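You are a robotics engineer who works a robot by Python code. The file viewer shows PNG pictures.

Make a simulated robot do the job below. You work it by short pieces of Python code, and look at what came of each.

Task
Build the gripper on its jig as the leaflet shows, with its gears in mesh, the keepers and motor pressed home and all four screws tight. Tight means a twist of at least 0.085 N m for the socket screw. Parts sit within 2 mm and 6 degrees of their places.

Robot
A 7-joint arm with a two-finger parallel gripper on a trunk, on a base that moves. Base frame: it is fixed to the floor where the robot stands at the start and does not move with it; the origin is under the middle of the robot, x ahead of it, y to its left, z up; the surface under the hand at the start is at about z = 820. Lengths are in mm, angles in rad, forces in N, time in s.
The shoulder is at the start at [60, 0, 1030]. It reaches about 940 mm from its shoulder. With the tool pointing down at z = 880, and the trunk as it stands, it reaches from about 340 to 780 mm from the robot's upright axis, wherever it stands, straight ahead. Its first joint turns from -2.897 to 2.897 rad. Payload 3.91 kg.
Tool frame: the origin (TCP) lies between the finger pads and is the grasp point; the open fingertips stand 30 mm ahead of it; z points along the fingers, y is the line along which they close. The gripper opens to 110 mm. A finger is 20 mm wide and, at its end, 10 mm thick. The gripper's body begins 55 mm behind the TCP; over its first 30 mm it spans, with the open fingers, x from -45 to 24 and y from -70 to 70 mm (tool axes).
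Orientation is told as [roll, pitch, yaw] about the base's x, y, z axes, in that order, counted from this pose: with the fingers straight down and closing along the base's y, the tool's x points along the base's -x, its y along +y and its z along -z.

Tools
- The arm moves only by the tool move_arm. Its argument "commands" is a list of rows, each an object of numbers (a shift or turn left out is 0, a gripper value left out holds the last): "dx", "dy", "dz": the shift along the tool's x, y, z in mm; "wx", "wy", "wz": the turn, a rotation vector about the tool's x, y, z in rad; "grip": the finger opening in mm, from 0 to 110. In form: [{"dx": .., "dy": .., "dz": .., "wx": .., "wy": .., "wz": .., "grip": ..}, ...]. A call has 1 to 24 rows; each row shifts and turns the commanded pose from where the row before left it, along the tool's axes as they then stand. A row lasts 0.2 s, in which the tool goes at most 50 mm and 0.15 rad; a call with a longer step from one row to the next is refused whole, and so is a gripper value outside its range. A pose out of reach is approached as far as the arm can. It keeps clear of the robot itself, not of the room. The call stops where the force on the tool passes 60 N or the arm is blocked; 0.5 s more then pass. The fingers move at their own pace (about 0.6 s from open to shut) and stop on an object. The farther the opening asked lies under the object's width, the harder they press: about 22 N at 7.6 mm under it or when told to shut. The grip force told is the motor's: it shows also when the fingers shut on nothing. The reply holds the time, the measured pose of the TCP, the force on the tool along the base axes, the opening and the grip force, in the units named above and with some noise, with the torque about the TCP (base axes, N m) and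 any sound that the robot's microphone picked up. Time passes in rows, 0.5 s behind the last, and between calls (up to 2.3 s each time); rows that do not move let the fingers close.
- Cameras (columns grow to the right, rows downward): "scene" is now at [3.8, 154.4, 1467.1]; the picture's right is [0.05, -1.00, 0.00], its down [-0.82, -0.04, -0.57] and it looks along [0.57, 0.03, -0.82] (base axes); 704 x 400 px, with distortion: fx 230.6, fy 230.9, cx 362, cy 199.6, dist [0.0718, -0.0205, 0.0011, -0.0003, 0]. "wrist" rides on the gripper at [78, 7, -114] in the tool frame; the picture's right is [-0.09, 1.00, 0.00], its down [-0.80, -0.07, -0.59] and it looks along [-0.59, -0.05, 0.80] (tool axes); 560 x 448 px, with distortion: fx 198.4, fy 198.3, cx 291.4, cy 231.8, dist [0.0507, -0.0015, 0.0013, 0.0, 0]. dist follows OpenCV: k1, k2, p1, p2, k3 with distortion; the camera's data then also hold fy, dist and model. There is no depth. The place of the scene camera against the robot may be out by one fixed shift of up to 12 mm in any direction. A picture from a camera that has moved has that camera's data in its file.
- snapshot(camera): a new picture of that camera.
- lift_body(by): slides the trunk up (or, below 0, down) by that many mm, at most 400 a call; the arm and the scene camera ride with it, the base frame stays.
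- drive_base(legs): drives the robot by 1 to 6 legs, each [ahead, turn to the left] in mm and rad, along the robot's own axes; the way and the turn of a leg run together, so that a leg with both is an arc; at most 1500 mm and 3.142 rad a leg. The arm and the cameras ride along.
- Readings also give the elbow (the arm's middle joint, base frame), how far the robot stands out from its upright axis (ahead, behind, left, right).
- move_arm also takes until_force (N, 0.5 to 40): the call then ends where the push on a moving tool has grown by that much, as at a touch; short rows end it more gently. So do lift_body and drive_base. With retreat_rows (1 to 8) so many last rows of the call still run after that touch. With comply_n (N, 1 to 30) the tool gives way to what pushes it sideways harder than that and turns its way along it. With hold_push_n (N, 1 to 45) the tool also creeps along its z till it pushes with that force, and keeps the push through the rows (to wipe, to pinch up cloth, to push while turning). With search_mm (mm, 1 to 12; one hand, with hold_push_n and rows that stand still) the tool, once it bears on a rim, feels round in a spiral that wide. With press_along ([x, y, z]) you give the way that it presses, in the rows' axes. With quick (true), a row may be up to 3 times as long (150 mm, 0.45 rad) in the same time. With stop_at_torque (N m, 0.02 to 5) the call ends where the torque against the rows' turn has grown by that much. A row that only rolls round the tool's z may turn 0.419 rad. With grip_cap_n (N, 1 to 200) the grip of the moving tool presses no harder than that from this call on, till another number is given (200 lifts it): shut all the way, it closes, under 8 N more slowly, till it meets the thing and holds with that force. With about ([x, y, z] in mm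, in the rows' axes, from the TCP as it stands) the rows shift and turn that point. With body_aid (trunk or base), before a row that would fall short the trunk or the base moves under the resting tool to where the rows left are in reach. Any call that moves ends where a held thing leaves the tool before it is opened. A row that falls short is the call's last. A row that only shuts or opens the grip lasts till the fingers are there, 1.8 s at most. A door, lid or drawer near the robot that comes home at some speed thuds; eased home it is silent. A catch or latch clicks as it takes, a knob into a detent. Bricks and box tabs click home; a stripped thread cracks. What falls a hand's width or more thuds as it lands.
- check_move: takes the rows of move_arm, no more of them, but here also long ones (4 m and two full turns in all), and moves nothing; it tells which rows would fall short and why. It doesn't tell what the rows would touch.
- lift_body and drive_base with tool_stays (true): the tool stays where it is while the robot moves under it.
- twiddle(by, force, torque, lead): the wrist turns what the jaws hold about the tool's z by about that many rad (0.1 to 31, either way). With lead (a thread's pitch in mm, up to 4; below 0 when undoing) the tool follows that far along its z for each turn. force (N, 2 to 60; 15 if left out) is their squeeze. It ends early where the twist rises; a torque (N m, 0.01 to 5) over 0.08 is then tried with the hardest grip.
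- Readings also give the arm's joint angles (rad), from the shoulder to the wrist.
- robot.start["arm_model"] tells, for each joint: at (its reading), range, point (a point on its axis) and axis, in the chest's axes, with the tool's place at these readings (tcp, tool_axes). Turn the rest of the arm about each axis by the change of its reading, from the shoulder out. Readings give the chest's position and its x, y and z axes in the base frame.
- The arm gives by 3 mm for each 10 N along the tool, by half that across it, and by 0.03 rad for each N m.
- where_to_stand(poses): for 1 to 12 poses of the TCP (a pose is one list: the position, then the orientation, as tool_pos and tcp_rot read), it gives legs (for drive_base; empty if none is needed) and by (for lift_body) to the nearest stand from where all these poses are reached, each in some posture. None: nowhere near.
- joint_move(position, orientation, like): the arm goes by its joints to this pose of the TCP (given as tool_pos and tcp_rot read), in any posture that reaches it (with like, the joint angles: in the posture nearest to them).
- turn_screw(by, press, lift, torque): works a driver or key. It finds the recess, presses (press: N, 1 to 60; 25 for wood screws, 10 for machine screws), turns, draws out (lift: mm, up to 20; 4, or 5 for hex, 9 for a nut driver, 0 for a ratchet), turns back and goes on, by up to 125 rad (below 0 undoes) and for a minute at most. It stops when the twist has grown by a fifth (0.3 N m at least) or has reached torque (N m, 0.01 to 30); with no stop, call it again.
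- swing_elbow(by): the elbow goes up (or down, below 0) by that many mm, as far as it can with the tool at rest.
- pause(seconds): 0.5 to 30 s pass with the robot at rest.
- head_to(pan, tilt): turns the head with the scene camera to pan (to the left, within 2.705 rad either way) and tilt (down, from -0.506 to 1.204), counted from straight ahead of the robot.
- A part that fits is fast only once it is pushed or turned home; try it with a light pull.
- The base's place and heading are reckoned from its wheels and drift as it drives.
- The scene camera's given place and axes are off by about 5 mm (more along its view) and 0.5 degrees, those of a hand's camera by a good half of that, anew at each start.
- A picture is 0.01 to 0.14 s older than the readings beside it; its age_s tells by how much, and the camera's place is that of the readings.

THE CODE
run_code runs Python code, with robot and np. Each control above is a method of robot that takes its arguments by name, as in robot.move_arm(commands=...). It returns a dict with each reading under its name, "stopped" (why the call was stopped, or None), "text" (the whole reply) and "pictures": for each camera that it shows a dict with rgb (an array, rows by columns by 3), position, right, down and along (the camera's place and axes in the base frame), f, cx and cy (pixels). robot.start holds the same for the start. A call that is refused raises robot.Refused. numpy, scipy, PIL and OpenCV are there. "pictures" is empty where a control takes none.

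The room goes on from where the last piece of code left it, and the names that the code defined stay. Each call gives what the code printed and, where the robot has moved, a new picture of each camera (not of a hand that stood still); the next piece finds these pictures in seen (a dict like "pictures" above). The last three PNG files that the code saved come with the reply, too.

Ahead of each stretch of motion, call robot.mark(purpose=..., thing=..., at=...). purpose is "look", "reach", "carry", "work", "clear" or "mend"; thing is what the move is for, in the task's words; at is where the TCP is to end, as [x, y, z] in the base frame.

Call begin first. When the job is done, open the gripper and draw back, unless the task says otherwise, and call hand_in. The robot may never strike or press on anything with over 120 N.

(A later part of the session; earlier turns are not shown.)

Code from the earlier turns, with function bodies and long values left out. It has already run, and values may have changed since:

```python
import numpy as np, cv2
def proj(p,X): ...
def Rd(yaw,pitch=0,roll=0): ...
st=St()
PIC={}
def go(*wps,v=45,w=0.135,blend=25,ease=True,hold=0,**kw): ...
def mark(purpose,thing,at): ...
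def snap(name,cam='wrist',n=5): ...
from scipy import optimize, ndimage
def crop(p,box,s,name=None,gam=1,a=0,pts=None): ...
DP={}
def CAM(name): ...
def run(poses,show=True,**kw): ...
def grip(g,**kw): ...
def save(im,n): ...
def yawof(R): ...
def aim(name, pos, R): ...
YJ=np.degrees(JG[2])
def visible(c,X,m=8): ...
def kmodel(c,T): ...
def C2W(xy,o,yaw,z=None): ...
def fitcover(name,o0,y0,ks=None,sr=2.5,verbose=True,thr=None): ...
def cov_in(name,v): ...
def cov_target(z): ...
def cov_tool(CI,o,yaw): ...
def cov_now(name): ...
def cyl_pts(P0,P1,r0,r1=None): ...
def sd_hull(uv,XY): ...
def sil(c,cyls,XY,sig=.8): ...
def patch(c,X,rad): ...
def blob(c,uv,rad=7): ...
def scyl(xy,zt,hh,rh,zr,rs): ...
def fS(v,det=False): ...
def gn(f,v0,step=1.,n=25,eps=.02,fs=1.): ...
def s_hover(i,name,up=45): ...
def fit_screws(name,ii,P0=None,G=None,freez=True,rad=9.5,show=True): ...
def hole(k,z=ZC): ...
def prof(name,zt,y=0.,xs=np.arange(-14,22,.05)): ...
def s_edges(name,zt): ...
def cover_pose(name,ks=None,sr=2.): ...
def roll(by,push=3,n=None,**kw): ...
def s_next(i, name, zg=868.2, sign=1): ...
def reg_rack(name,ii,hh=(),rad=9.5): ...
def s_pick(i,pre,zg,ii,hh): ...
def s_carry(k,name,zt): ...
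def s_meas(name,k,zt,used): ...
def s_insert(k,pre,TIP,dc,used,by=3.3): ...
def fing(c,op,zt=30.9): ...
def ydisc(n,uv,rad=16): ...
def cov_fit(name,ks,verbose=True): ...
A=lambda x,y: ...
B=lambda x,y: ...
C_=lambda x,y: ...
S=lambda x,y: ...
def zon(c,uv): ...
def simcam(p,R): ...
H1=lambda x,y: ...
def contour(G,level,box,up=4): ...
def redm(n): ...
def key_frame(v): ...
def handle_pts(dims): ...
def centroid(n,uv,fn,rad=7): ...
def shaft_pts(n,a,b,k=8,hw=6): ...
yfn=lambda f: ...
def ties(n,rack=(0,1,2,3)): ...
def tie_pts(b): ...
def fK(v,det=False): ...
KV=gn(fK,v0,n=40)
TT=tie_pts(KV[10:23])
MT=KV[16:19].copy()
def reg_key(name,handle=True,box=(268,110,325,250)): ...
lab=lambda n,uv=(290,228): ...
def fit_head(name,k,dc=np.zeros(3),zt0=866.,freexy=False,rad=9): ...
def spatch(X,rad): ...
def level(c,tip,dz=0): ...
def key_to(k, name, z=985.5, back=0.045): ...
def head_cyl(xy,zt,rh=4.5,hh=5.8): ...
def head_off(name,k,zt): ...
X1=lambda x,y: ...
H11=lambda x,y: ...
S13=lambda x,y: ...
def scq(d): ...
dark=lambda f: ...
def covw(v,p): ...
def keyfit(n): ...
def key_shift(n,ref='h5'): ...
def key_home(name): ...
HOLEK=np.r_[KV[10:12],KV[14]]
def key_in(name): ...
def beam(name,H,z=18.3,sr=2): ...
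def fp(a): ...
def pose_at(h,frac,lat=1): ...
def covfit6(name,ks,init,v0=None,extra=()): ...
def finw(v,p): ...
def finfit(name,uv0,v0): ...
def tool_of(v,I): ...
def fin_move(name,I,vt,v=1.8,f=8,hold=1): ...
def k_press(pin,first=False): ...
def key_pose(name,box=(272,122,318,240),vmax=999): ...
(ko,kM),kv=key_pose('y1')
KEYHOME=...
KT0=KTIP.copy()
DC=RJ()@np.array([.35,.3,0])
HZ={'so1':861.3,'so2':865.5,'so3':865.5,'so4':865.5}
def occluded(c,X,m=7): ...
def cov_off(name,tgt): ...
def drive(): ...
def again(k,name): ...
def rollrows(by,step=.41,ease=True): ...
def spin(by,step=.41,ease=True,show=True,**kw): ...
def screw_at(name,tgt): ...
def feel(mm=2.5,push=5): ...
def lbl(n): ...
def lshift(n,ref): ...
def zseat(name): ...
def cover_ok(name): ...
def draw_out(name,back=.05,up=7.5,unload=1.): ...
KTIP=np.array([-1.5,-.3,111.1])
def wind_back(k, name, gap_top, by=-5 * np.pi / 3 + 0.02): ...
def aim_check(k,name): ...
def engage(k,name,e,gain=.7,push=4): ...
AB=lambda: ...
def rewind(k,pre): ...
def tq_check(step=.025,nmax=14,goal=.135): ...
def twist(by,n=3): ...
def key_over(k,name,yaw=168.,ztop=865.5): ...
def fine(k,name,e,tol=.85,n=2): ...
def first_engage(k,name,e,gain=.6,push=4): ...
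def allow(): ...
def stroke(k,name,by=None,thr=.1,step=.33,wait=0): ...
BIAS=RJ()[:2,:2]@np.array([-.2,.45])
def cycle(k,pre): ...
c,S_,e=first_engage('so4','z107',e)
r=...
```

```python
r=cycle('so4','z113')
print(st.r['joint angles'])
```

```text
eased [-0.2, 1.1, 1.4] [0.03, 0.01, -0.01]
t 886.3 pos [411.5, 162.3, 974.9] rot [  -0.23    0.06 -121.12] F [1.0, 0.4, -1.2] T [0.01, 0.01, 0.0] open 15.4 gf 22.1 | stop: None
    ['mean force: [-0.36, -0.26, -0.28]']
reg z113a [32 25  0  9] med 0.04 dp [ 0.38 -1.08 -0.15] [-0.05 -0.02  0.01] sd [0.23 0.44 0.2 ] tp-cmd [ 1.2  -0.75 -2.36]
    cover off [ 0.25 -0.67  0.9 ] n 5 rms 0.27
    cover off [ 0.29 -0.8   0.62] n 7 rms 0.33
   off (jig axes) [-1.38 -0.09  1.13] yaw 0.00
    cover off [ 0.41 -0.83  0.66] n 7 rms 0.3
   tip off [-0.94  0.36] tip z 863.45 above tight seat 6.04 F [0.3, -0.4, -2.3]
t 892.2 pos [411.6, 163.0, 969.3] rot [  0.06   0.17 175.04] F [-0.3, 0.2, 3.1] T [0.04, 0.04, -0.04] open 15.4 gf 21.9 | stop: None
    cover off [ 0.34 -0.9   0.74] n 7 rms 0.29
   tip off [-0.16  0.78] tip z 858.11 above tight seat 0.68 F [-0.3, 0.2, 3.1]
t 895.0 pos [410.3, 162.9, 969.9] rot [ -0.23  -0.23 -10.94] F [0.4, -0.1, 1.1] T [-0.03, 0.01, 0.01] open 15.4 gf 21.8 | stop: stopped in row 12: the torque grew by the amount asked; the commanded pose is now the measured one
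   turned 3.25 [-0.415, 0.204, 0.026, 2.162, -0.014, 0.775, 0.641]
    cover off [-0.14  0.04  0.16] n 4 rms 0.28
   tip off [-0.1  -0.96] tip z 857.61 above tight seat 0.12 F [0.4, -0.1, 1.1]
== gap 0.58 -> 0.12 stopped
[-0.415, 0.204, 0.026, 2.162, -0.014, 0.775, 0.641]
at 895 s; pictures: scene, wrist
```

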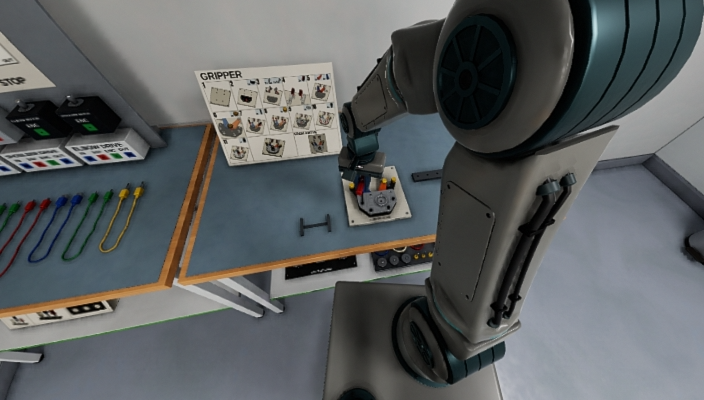

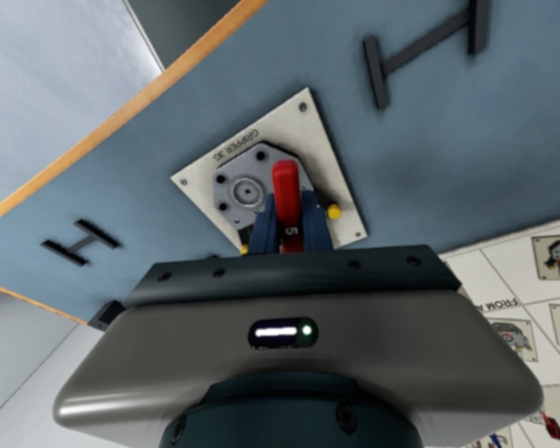

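```python
T=twist(.27)
if abs(T)<.125: T=twist(.15)
print(st.r['joint angles'])
c,S_,e=aim_check('so4','z114')
```

```text
twist [0.15, 0.15, 0.15] 0.15 [] [0.7, -0.1, 3.4]
[-0.449, 0.206, -0.01, 2.159, -0.002, 0.777, 0.895]
    cover off [-0.12  0.36  0.54] n 3 rms 0.09
   tip off [ 0.33 -0.59] tip z 857.02 above tight seat -0.46 F [0.7, -0.1, 3.4]
at 897 s; pictures: scene, wrist
```

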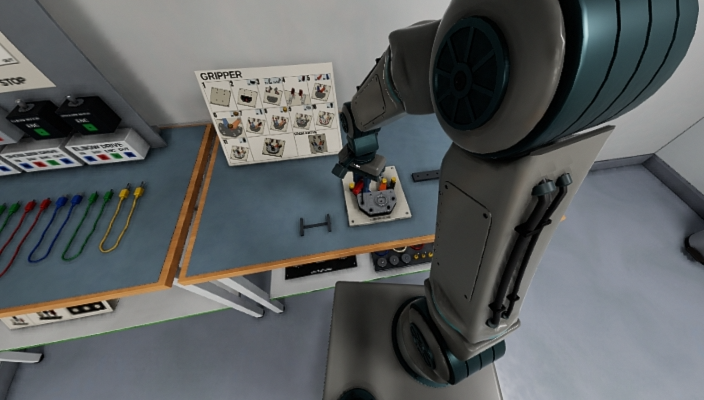

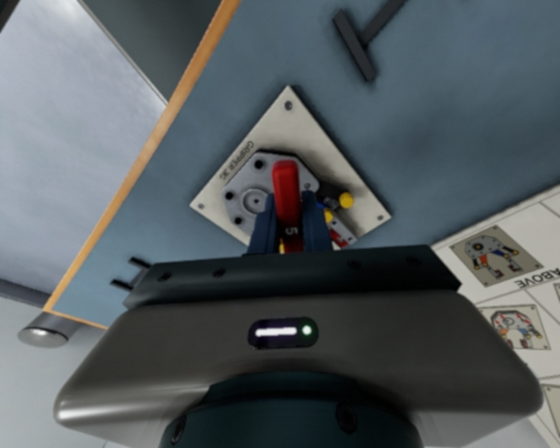

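```python
HZ['so4']=861.3
mark('clear','socket screw', st.p+[0,0,9])
r,c=draw_out('z115',back=.085,up=8,unload=.6)
S_=screw_at('z115','so4'); print(S_, S_-hole('so4')-DC)
print(yawof(st.R), st.r['joint angles'])
print(KEYHOME, KT0, KTIP, HOLEK)
```

```text
eased [0.0, -0.5, 1.5] [-0.01, 0.01, 0.0]
t 899.1 pos [410.7, 163.7, 977.8] rot [ -0.34   0.   -21.72] F [0.3, 0.1, -0.8] T [-0.02, 0.0, 0.01] open 15.4 gf 22.1 | stop: None
    ['mean force: [0.15, 0.09, -0.43]']
reg z115 [19  8  0  0] med 0.03 dp [ 0.35 -0.06  0.41] [-0.   -0.02 -0.  ] sd [0.55 0.38 0.52] tp-cmd [-0.19  0.98 -1.98]
    cover off [-0.21 -0.04  0.38] n 3 rms 0.04
[412.05 162.31 855.5 ] [-0.28  0.18  0.  ]
-21.543244115951286 [-0.438, 0.192, 0.0, 2.15, -0.007, 0.801, 0.822]
(array([ 612.73, -295.86,  936.4 ]), array([[-0.98, -0.22,  0.  ],
       [-0.22,  0.98,  0.  ],
       [ 0.  ,  0.  , -1.  ]]), array([ 613.95, -294.84,  934.39]), array([[-0.98, -0.22, -0.  ],
       [-0.22,  0.98,  0.  ],
       [ 0.  ,  0.  , -1.  ]])) [ -0.3   0.2 112.9] [ -1.5  -0.3 111.1] [ 614.16 -294.16  862.15]
at 899 s; pictures: scene, wrist
```

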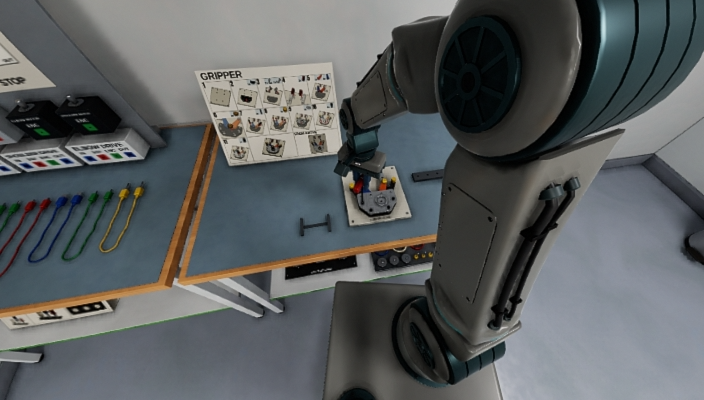

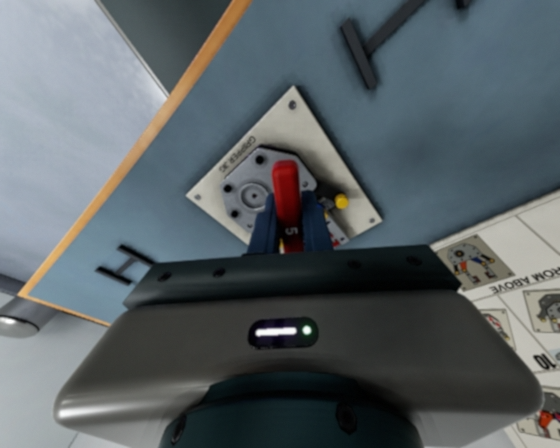

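```python
KT0=KTIP.copy()
KH0=KEYHOME
KEYHOME=(KH0[0]-[0,0,1.8]+KH0[1]@(np.array([-.3,.2,0])-KTIP*[1,1,0]),KH0[1],KH0[2]-[0,0,1.8]+KH0[1]@(np.array([-.3,.2,0])-KTIP*[1,1,0]),KH0[3])
print(KEYHOME[0],KEYHOME[2])
c=key_home('k20')
X=c['tp']+c['tR']@KT0; print(X, X-HOLEK)
```

```text
[ 611.45 -295.63  934.6 ] [ 612.67 -294.61  932.59]
t 902.6 pos [613.1, -293.6, 977.1] rot [-0.06  0.   12.66] F [-0.3, -0.2, -1.3] T [-0.04, -0.01, 0.0] open 15.4 gf 22.4 | stop: None
    ['mean force: [-0.07, -0.3, -0.84]']
reg_key k20 ['mot', 'r0', 'r1', 'r2', 'r3'] [-0.79 -0.33 -0.86 -0.69  0.28  0.37] rms 0.58 tp-cmd [ 1.56  1.59 -3.73]
[ 614.74 -293.88  866.27] [0.58 0.28 4.12]
at 903 s; pictures: scene, wrist
```

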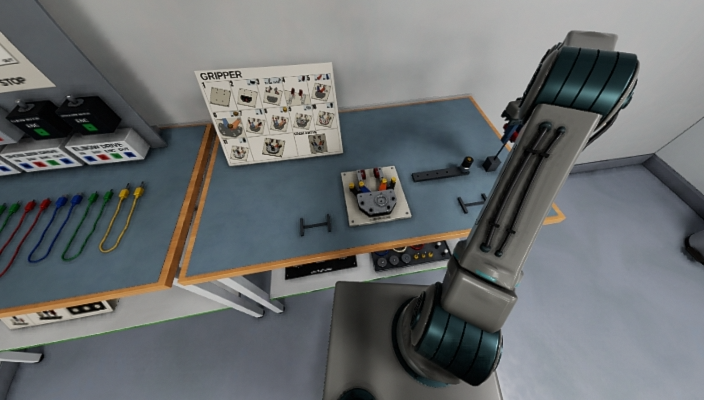

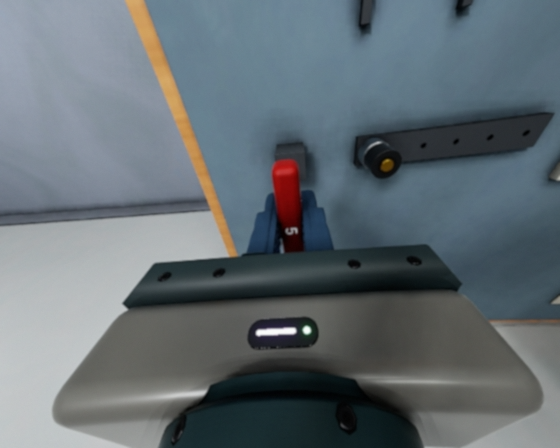

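```python
dz=key_in('k20'); print(dz)
print(st.r['text'][:600])
```

```text
off (jig axes) [-0.15  0.62  0.  ] yaw 0.00
t 906.4 pos [612.6, -296.3, 932.5] rot [ 0.    0.23 13.06] F [-0.2, -0.2, 0.5] T [0.0, -0.04, 0.0] open 15.4 gf 22.1 | stop: None
reg_key k20i ['mot', 'r1', 'r2', 'r3'] [ 0.04 -0.56 -0.58 -0.07 -0.26 -0.43] rms 0.43 tp-cmd [ 2.26  1.39 -3.24]
above home [ 0.52  0.11 -2.01]
-2.0112633797855324
t: 906.4
tool_pos: [612.6, -296.3, 932.5]
tcp_rot: [0.0, 0.004, 0.228]
ft_force: [-0.2, -0.2, 0.5]
ft_torque: [0.0, -0.04, 0.0]
opening: 15.4
grasp_force: 22.1
joint angles: [0.422, 0.81, -0.119, 1.257, 0.096, 1.084, -0.777]
elbow: [333.4, -126.9, 1265.8]
joints allow a turn about the tool's z of: [4.189, -2.793]
trunk travel left (down, up): [-478.0, 132.0]
robot x, y, heading: [-1.7, -0.4, 0.003]
stands out: [669.0, 250.0, 258.0, 355.0]
chest position: [-0.7, 0.0, 1033.9]
chest axes: [[1.0, 0.0, -0.0001], [0.0, 1.0, 0.0], [0.0001, 0.0, 1.0]]
head pan, tilt: [0.052, 0.969]
at 906 s; pictures: scene, wrist
```

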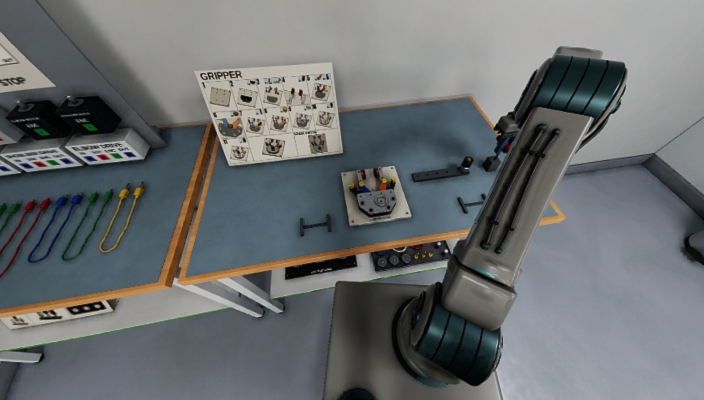

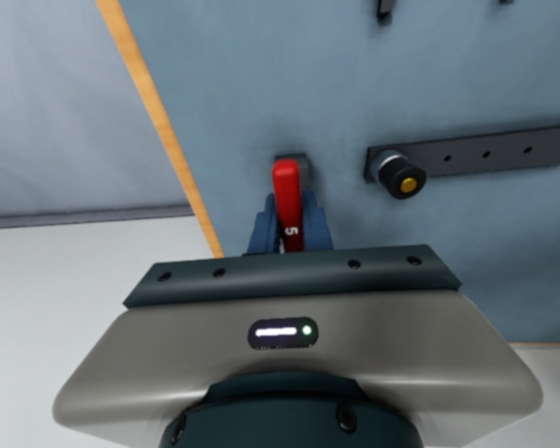

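```python
a=crop(PIC['k20'],(345,120,425,200),8,gam=.6); b=crop(PIC['k20i'],(355,130,435,210),8,gam=.6)
save(np.hstack([a,b]),'m.png')
save(crop(PIC['leaf2'],(0,0,PIC['leaf2']['rgb'].shape[1],PIC['leaf2']['rgb'].shape[0]),2.4,a=1),'l2.png')
save(crop(PIC['leaf1'],(0,0,PIC['leaf1']['rgb'].shape[1],PIC['leaf1']['rgb'].shape[0]),2.4,a=1),'l1.png')
print(list(PIC)[60:])
```

```text
['l1', 'l2', 'l3', 'l4', 'l5', 'm1', 'm2', 'm3', 'm4', 'm5', 'm6', 'k2a', 'k2b', 'k2c', 'k2d', 'k2e', 'k2f', 'k2g', 'k1a', 'k1b', 'k1c', 'k1d', 'k1e', 'k1f', 'k1g', 'k1h', 'k1i', 'kk1', 'kk2', 'kk3', 'kk4', 'kk5', 'kk6', 'k3a', 'k3b', 'k3c', 'k3d', 'k3e', 'k4a', 'k4b', 'k4c', 'k4d', 'k4e', 'k4f', 'c1', 'c2', 'c3', 'c4', 'c5', 'c6', 'c7', 's0a', 's0b', 's0c', 's0d', 's0e', 's0f', 's0g', 's1a', 's1b', 's1c', 's1d', 's1di', 's1dr', 's2a', 's2b', 's2c', 's2d', 's2e', 's2ei', 's2er', 's2g', 's2h', 's3a', 's3b', 's3c', 's3d', 's3e', 's3ei', 's3er', 'sc9', 'h1', 'h2', 'h3', 'h4', 'h5', 'sc10', 'h6', 'h7', 'sc11', 'h8', 'h9', 'h10', 'h11', 'sc12', 'x1', 'sc13', 'x2', 'x2i', 'x3', 'x4', 'x5', 'x6', 'x7', 'x8', 'sc14', 'x9', 'x10', 'x11', 'sc15', 'x12', 'x13', 'x14', 'x15', 'y1', 'y2', 'y3', 'y4', 'y5', 'y6', 'y7', 'y8', 'y9', 'y10', 'y11', 'y12', 'y13', 'y13b', 'y14', 'y15', 'y16a', 'y16c', 'y16cb', 'y16e', 'y17', 'y18', 'z1', 'z1b', 'z2f0', 'z3', 'z4', 'z5a', 'z5c', 'z5cb', 'z5e', 'z5s', 'z60a', 'z60c', 'z60cb', 'z60e', 'z7', 'z8', 'z9', 'z100a', 'z100c', 'z100cb', 'z100e', 'z100s', 'z101a', 'z101c', 'z101cb', 'z101e', 'z101s', 'z102a', 'z102c', 'z102cb', 'z102e', 'z102s', 'z103', 'z104', 'z105', 'z105b', 'z106f0', 'z107', 'z108s', 'z109a', 'z109c', 'z109cb', 'z109e', 'z109s', 'z110a', 'z110c', 'z110cb', 'z110e', 'z110s', 'z111a', 'z111c', 'z111cb', 'z111e', 'z111s', 'z112a', 'z112c', 'z112cb', 'z112e',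 'z112s', 'z113a', 'z113c', 'z113cb', 'z113e', 'z113s', 'z114', 'z115', 'k20', 'k20i']
at 906 s; pictures: m.png, l2.png, l1.png
```

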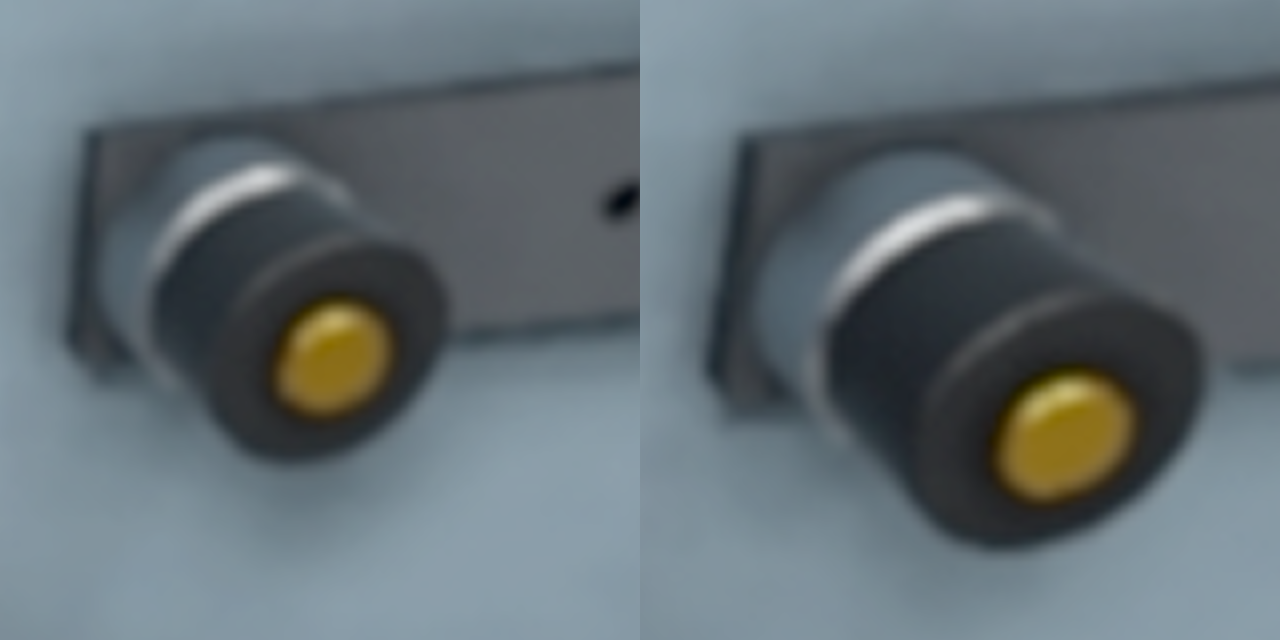

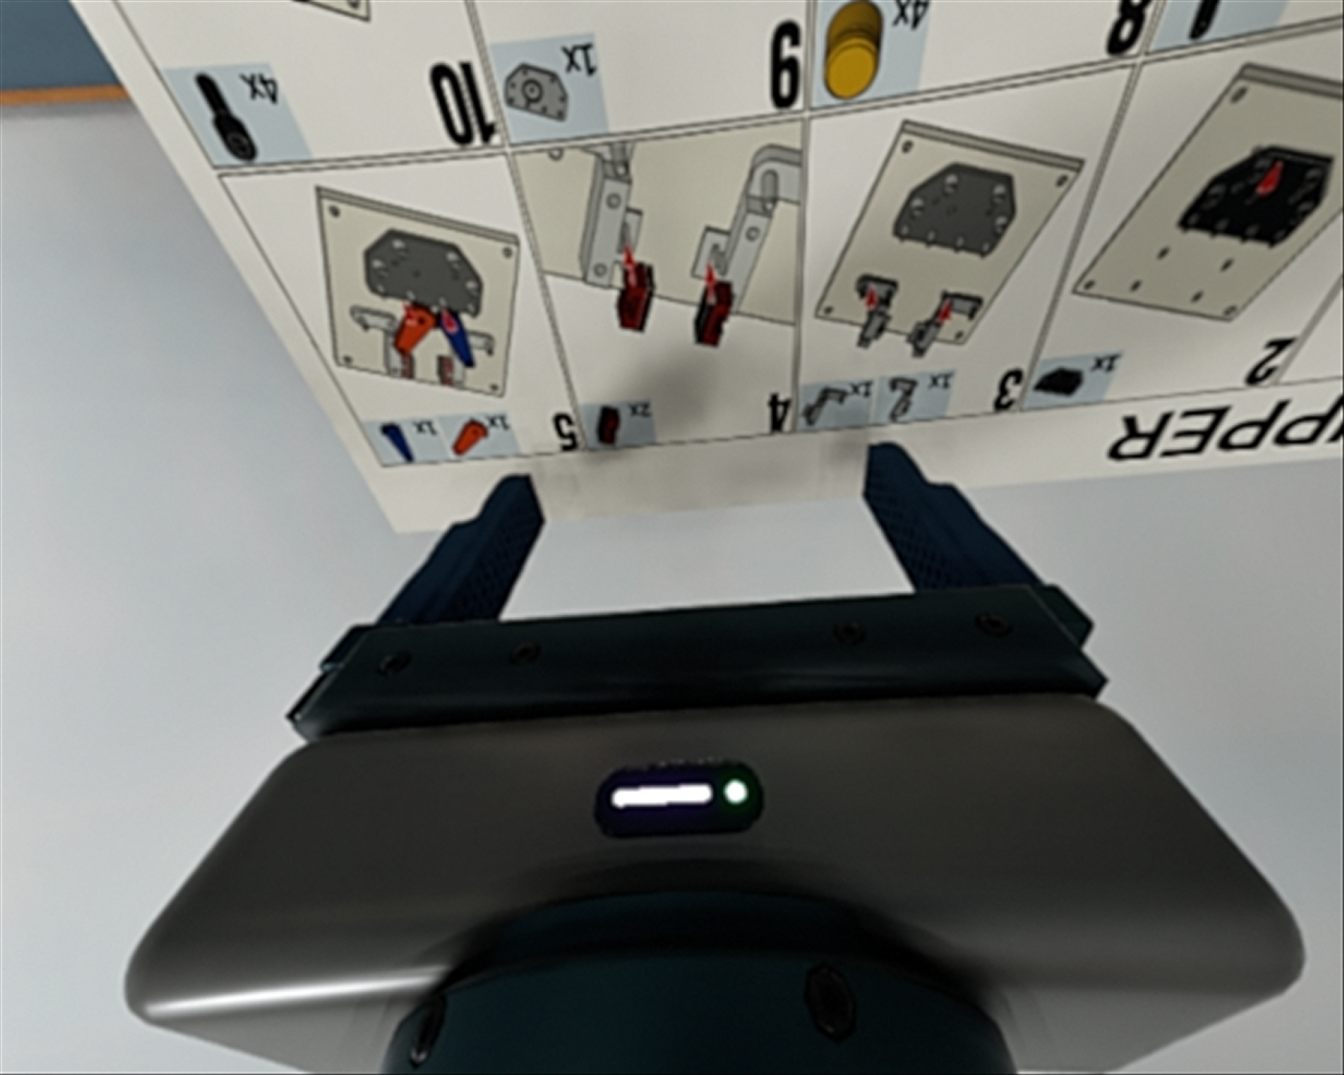

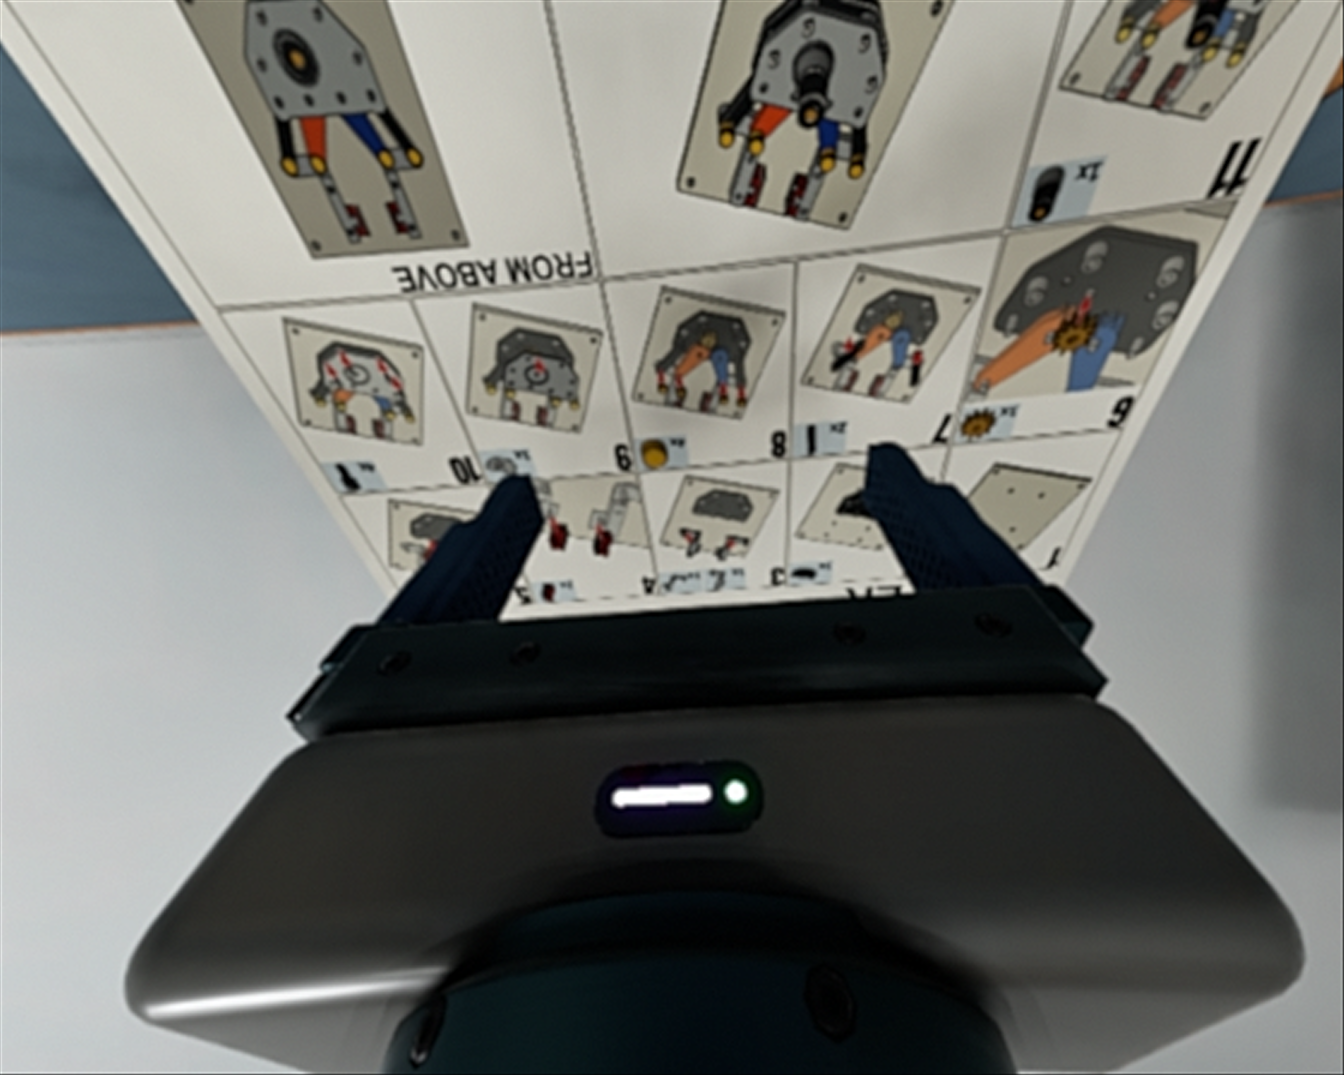

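```python
def ring(X,r,n=72):
    a=np.linspace(0,2*np.pi,n); return np.array(X,float)+np.c_[r*np.cos(a),r*np.sin(a),0*a]
def ov(name,X0,rings,hw=36,s=8,gam=.6):
    c=CAM(name); u,v=proj(c,X0); box=(int(u-hw),int(v-hw),int(u+hw),int(v+hw)); o=crop(c,box,s,gam=gam)
    for i,(X,r) in enumerate(rings):
        P=(proj(c,ring(X,r))-box[:2])*s; cv2.polylines(o,[np.round(P*16).astype(np.int32)],True,[(255,0,0),(0,255,0),(0,255,255),(255,0,255),(255,255,0),(255,128,0)][i%6],1,cv2.LINE_AA,4)
    return o
vis=[n for n in PIC if n in DP and 'tp' in CAM(n) and visible(CAM(n),MT,15) and np.linalg.norm(CAM(n)['position']-MT)<270]
print(vis,[round(float(np.linalg.norm(CAM(n)['position']-MT))) for n in vis])
m=lambda z:np.r_[MT[:2],z]
RG=[(m(830),16),(m(852),16),(m(852),14),(m(880),14),(m(883.4),7)]
save(np.hstack([ov(n,m(860),RG) for n in ['k20','k20i']]),'m.png')
print(TT)
```

```text
['s0a', 's0c', 's1a', 's1b', 's1c', 's2a', 's2b', 's2c', 's3a', 's3b', 's3c', 'h1', 'h2', 'h3', 'h4', 'x2', 'x2i', 'y1', 'y2', 'y3', 'k20', 'k20i'] [225, 217, 196, 188, 188, 173, 165, 164, 152, 141, 141, 231, 243, 205, 205, 240, 205, 238, 204, 204, 240, 202]
{'tnl': array([ 594.56, -281.77,  862.15]), 'bnl': array([ 594.56, -281.77,  818.31]), 'tfl': array([ 626.56, -274.57,  862.15]), 'bfl': array([ 626.56, -274.57,  818.31]), 'tfr': array([ 633.76, -306.56,  862.15]), 'bfr': array([ 633.76, -306.56,  818.31]), 'tnr': array([ 601.76, -313.76,  862.15]), 'bnr': array([ 601.76, -313.76,  818.31]), 'hole': array([ 614.16, -294.16,  862.15]), 'mot': array([ 591.95, -197.15,  883.38]), 'r0': array([554.9 , -31.19, 829.5 ]), 'r1': array([562.83, -66.3 , 829.5 ]), 'r2': array([ 570.77, -101.42,  829.5 ]), 'r3': array([ 578.71, -136.53,  829.5 ])}
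at 906 s; pictures: m.png
```

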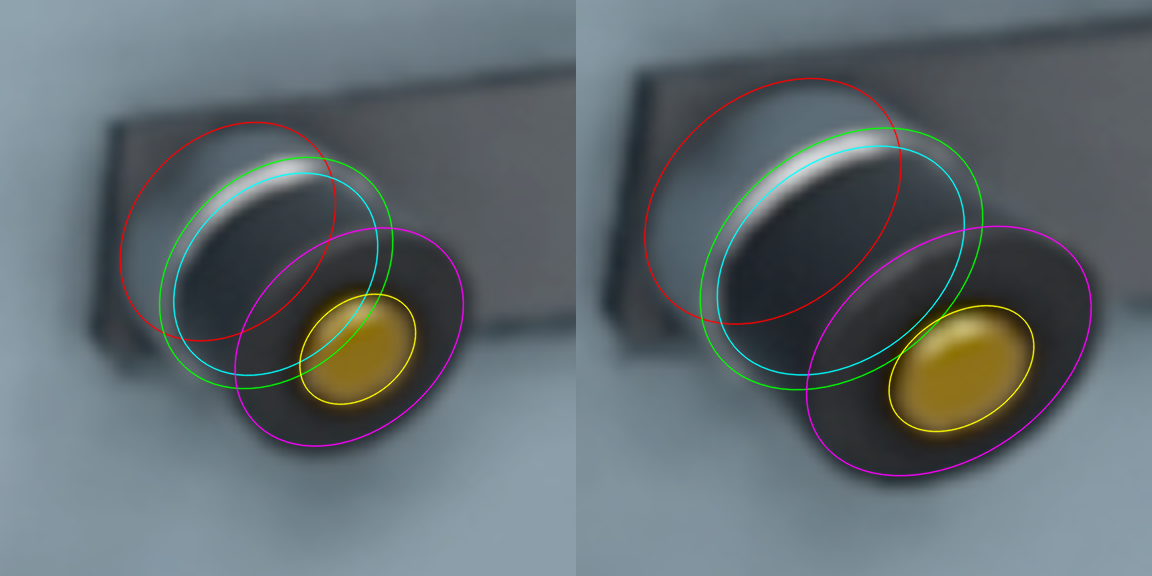

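```python
mark('clear','hex key',st.p+[0,0,50])
r=grip(28)
R12=Rd(YJ); p0=st.p.copy(); off=np.array([1.9,1.4,-3.3])
hov=np.r_[MT[:2],928.]-off
d=(hov-p0)*[1,1,0]
r=go((p0+[0,0,45],None),v=30)
snap('k21',n=4)
mark('reach','motor',np.r_[MT[:2],887])
r=go((p0+[0,0,50]+d*.25,R12,48),(hov+[0,0,20]-d*.08,R12),(hov,R12),hold=2,v=35)
snap('mo1',n=8); c=reg_key('mo1',handle=0)
print(c['tp'], c['tR'].T@(MT-c['tp']))
```

```text
t 907.0 pos [612.5, -294.7, 929.9] rot [ 0.    0.11 13.06] F [-0.3, 0.4, 0.6] T [0.0, -0.01, -0.01] open 28.4 gf 0.1 | stop: None
    ['mean force: [-0.09, -0.15, 0.65]']
t 908.4 pos [612.4, -295.2, 976.4] rot [ 0.    0.11 13.06] F [0.3, -0.7, 1.3] T [-0.02, 0.0, -0.01] open 28.4 gf 0.0 | stop: None
t 909.9 pos [591.3, -196.9, 930.4] rot [ 0.    0.11 13.06] F [0.1, 0.6, 0.7] T [0.02, 0.02, -0.03] open 47.4 gf 0.0 | stop: None
    ['mean force: [0.51, 0.13, -0.13]']
reg_key mo1 ['mot', 'r0', 'r1', 'r2', 'r3'] [-0.83  0.34 -0.71  0.02  0.05 -0.29] rms 0.39 tp-cmd [ 0.96  2.31 -1.7 ]
[ 591.01 -196.24  929.6 ] [-0.74 -1.04 46.22]
at 910 s; pictures: scene, wrist
```

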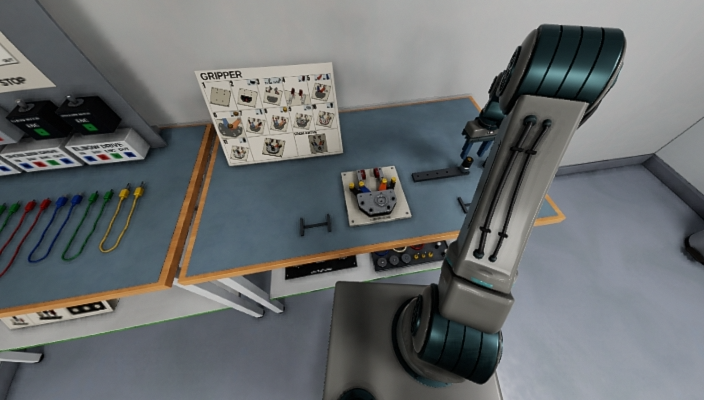

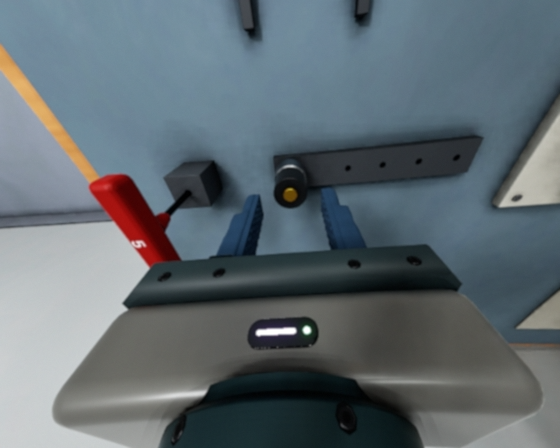

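```python
HP=ko+handle_pts(KV[5:10])@kM.T
print(HP.min(0),HP.max(0)); c=CAM('mo1'); Ht=(HP-c['tp'])@c['tR']; print(Ht.min(0),Ht.max(0))
RG=[(m(830),16),(m(852),16),(m(852),14),(m(881.5),14),(m(883.4),7)]
save(np.hstack([ov(n,m(860),RG,hw=34,s=9) for n in ['mo1','k20i']]),'m.png')
save(np.hstack([ov(n,m(860),RG,hw=50,s=6) for n in ['s3b','s2b']]),'m2.png')
```

```text
[ 572.38 -310.96  920.42] [ 655.31 -278.73  939.78]
[ -41.82 -109.95  -10.09] [ 41.79 -92.48   9.33]
at 910 s; pictures: m.png, m2.png
```

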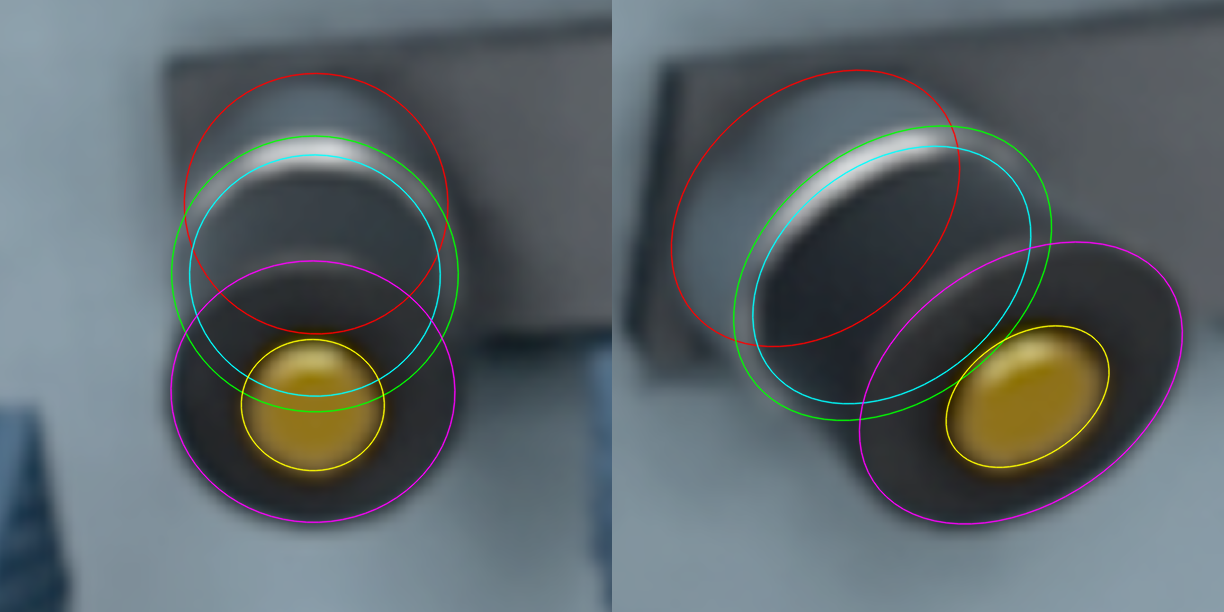

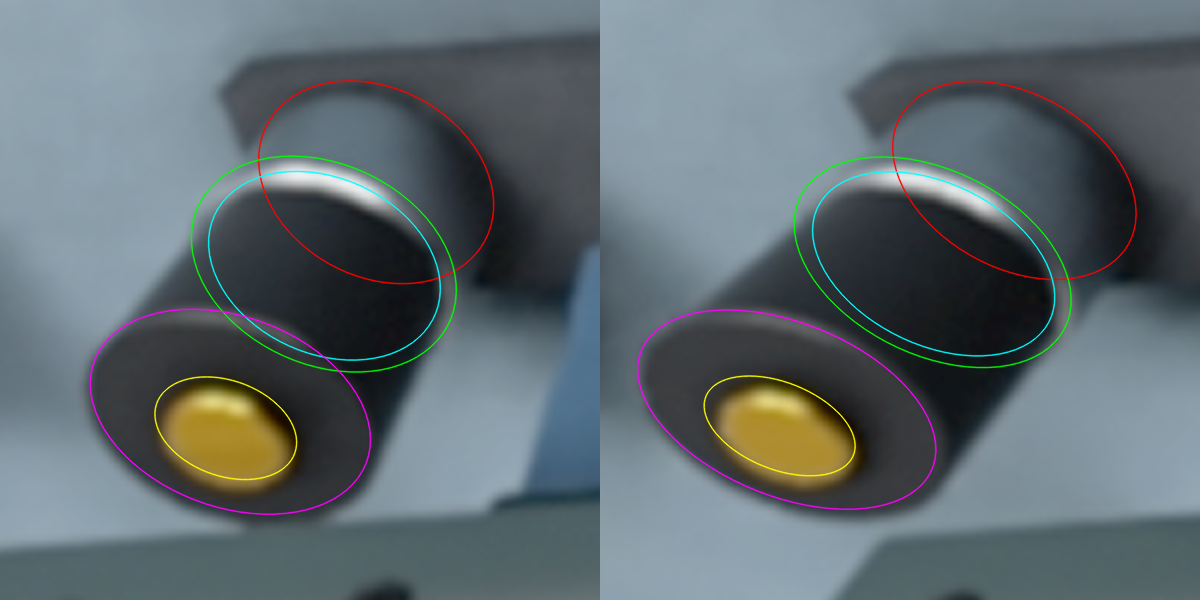

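```python
names=['s1b','s2a','s2b','s3a','s3b','s3c','h3','x2i','y2','k20','k20i','mo1']
def yel(name):
    f=PIC[name]['f32']; return (f[...,0]+f[...,1])/2-f[...,2]
EY={}
for n in names:
    c=CAM(n); u,v=proj(c,MT); w=int(198*13/np.linalg.norm(c['position']-MT)*1.3)+2; box=(int(u-w),int(v-w),int(u+w),int(v+w)); G=yel(n)
    pk=np.median(G[int(v)-1:int(v)+3,int(u)-1:int(u)+2]); EY[n]=contour(G,pk*.5,box)
def f(v):
    P=cyl_pts(np.r_[v[:2],v[2]-v[4]],np.r_[v[:2],v[2]],v[3])
    return np.concatenate([sd_hull(proj(CAM(n),P),EY[n])*np.sqrt(20/len(EY[n])) for n in names]+[[(v[4]-2)/1.5]])
o=optimize.least_squares(f,[MT[0],MT[1],884.5,6,2],loss='soft_l1',f_scale=.3); print(o.x,np.sqrt(np.mean(o.fun**2)))
MY=o.x.copy(); m=lambda z:np.r_[MY[:2],z]
RG=[(m(830),16),(m(854),16),(m(854),14),(m(882),14),(m(MY[2]),MY[3])]
save(np.hstack([ov(n,m(860),RG,hw=34,s=9) for n in ['mo1','k20i']]),'m.png')
save(np.hstack([ov(n,m(860),RG,hw=50,s=6) for n in ['s3b','s2b']]),'m2.png')
```

```text
[ 592.33 -197.07  883.98    5.88    0.86] 0.5042095453958247
at 910 s; pictures: m.png, m2.png
```

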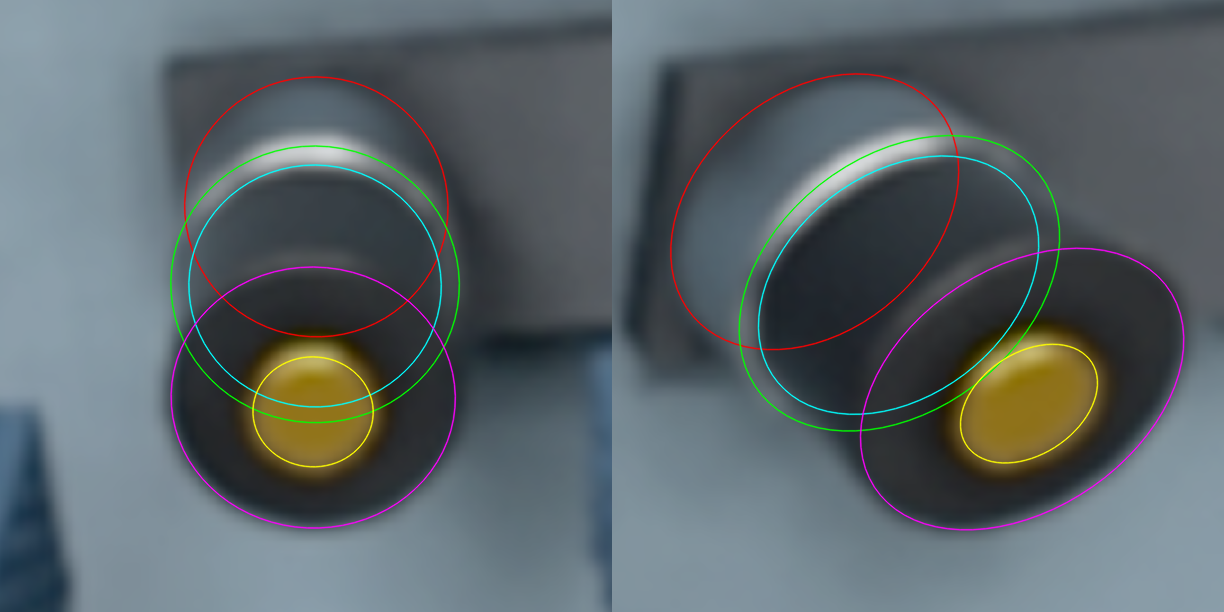

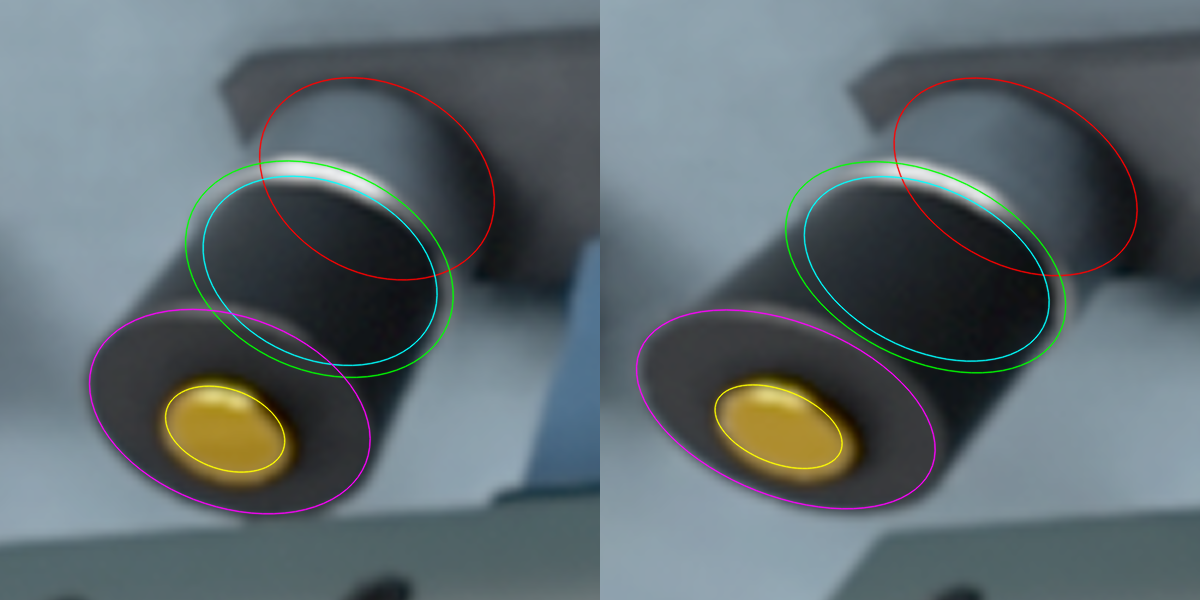

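```python
q,R=aim('mo1',np.r_[592.1,-197.1,888.3],R12)
r=go((np.r_[q[:2],st.p[2]-10],R),(q,R,42),v=14,hold=2,until_force=6)
snap('mo2',n=8); c=reg_key('mo2',handle=0)
print(c['tp'], c['tR'].T@(MT-c['tp']))
save(ov('mo2',m(860),RG,hw=60,s=7),'m.png')
```

```text
t 912.2 pos [592.0, -197.7, 886.5] rot [-0.06  0.06 12.49] F [1.0, -0.5, -0.3] T [0.03, 0.02, -0.02] open 42.5 gf 0.1 | stop: None
    ['mean force: [0.16, -0.19, 0.23]']
reg_key mo2 ['mot', 'r0', 'r1', 'r2', 'r3'] [-0.16  1.31  0.37 -0.01  0.04  0.17] rms 0.47 tp-cmd [ 0.77  1.65 -3.69]
[ 591.91 -197.76  886.31] [-0.17  0.58  2.93]
at 912 s; pictures: scene, wrist, m.png
```

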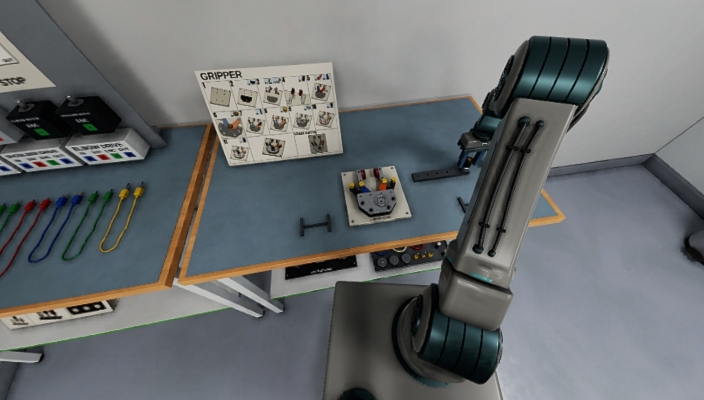

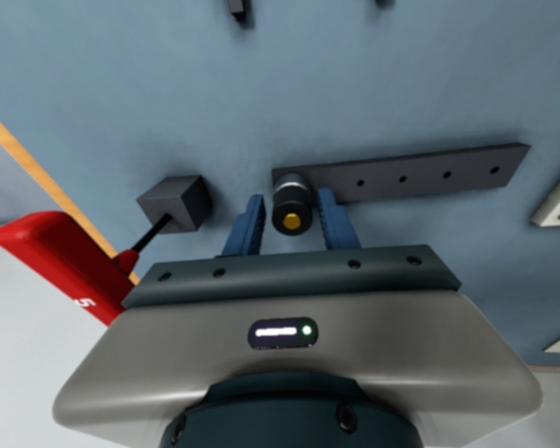

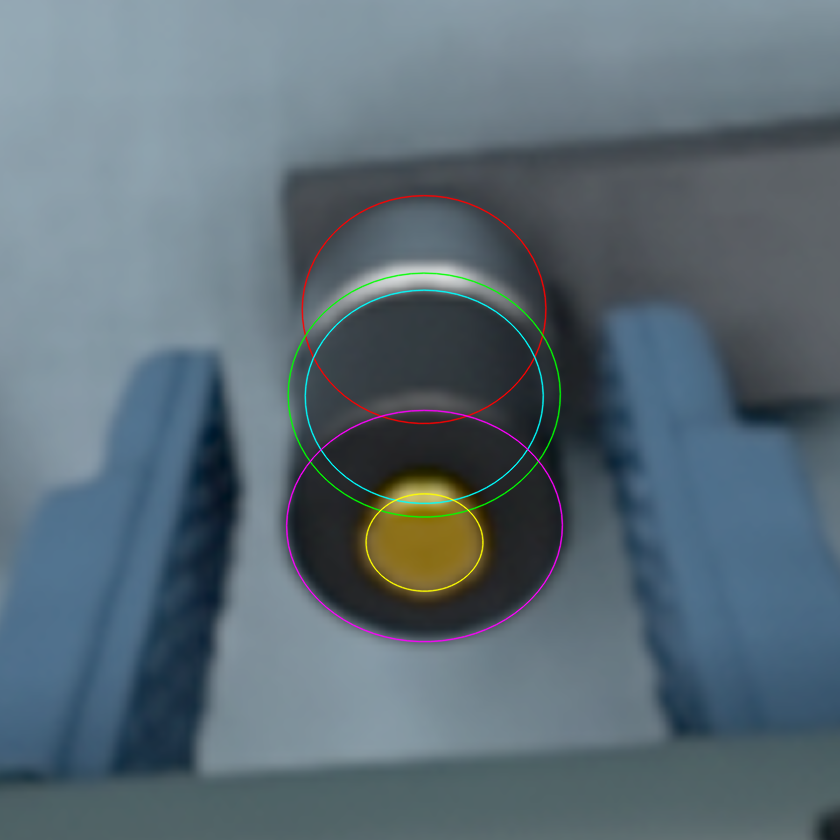

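```python
q=st.p+[0,.4,2.0]
r=run([(q,st.R.copy(),None)],show=False)
r=grip(0)
snap('mo3',n=8); 
save(ov('mo2',m(860),RG,hw=60,s=7),'m0.png')
DP['mo3']=DP['mo2'].copy()
c=reg_key('mo3',handle=0)
print(c['tp'], c['tR'].T@(MT-c['tp']))
save(ov('mo3',m(860),RG,hw=60,s=7),'m.png')
```

```text
t 913.7 pos [592.4, -197.6, 889.4] rot [-0.06  0.06 12.49] F [-0.4, -0.2, 0.3] T [0.0, 0.04, 0.0] open 29.3 gf 21.3 | stop: None
    ['mean force: [-0.07, -0.01, 0.26]']
reg_key mo3 ['mot', 'r0', 'r1', 'r2', 'r3'] [ 0.2   0.51 -0.88 -0.76  0.05  0.77] rms 0.65 tp-cmd [ 1.06  1.73 -3.44]
[ 592.2  -197.28  888.56] [0.21 0.17 5.18]
at 914 s; pictures: scene, wrist, m0.png, m.png
```

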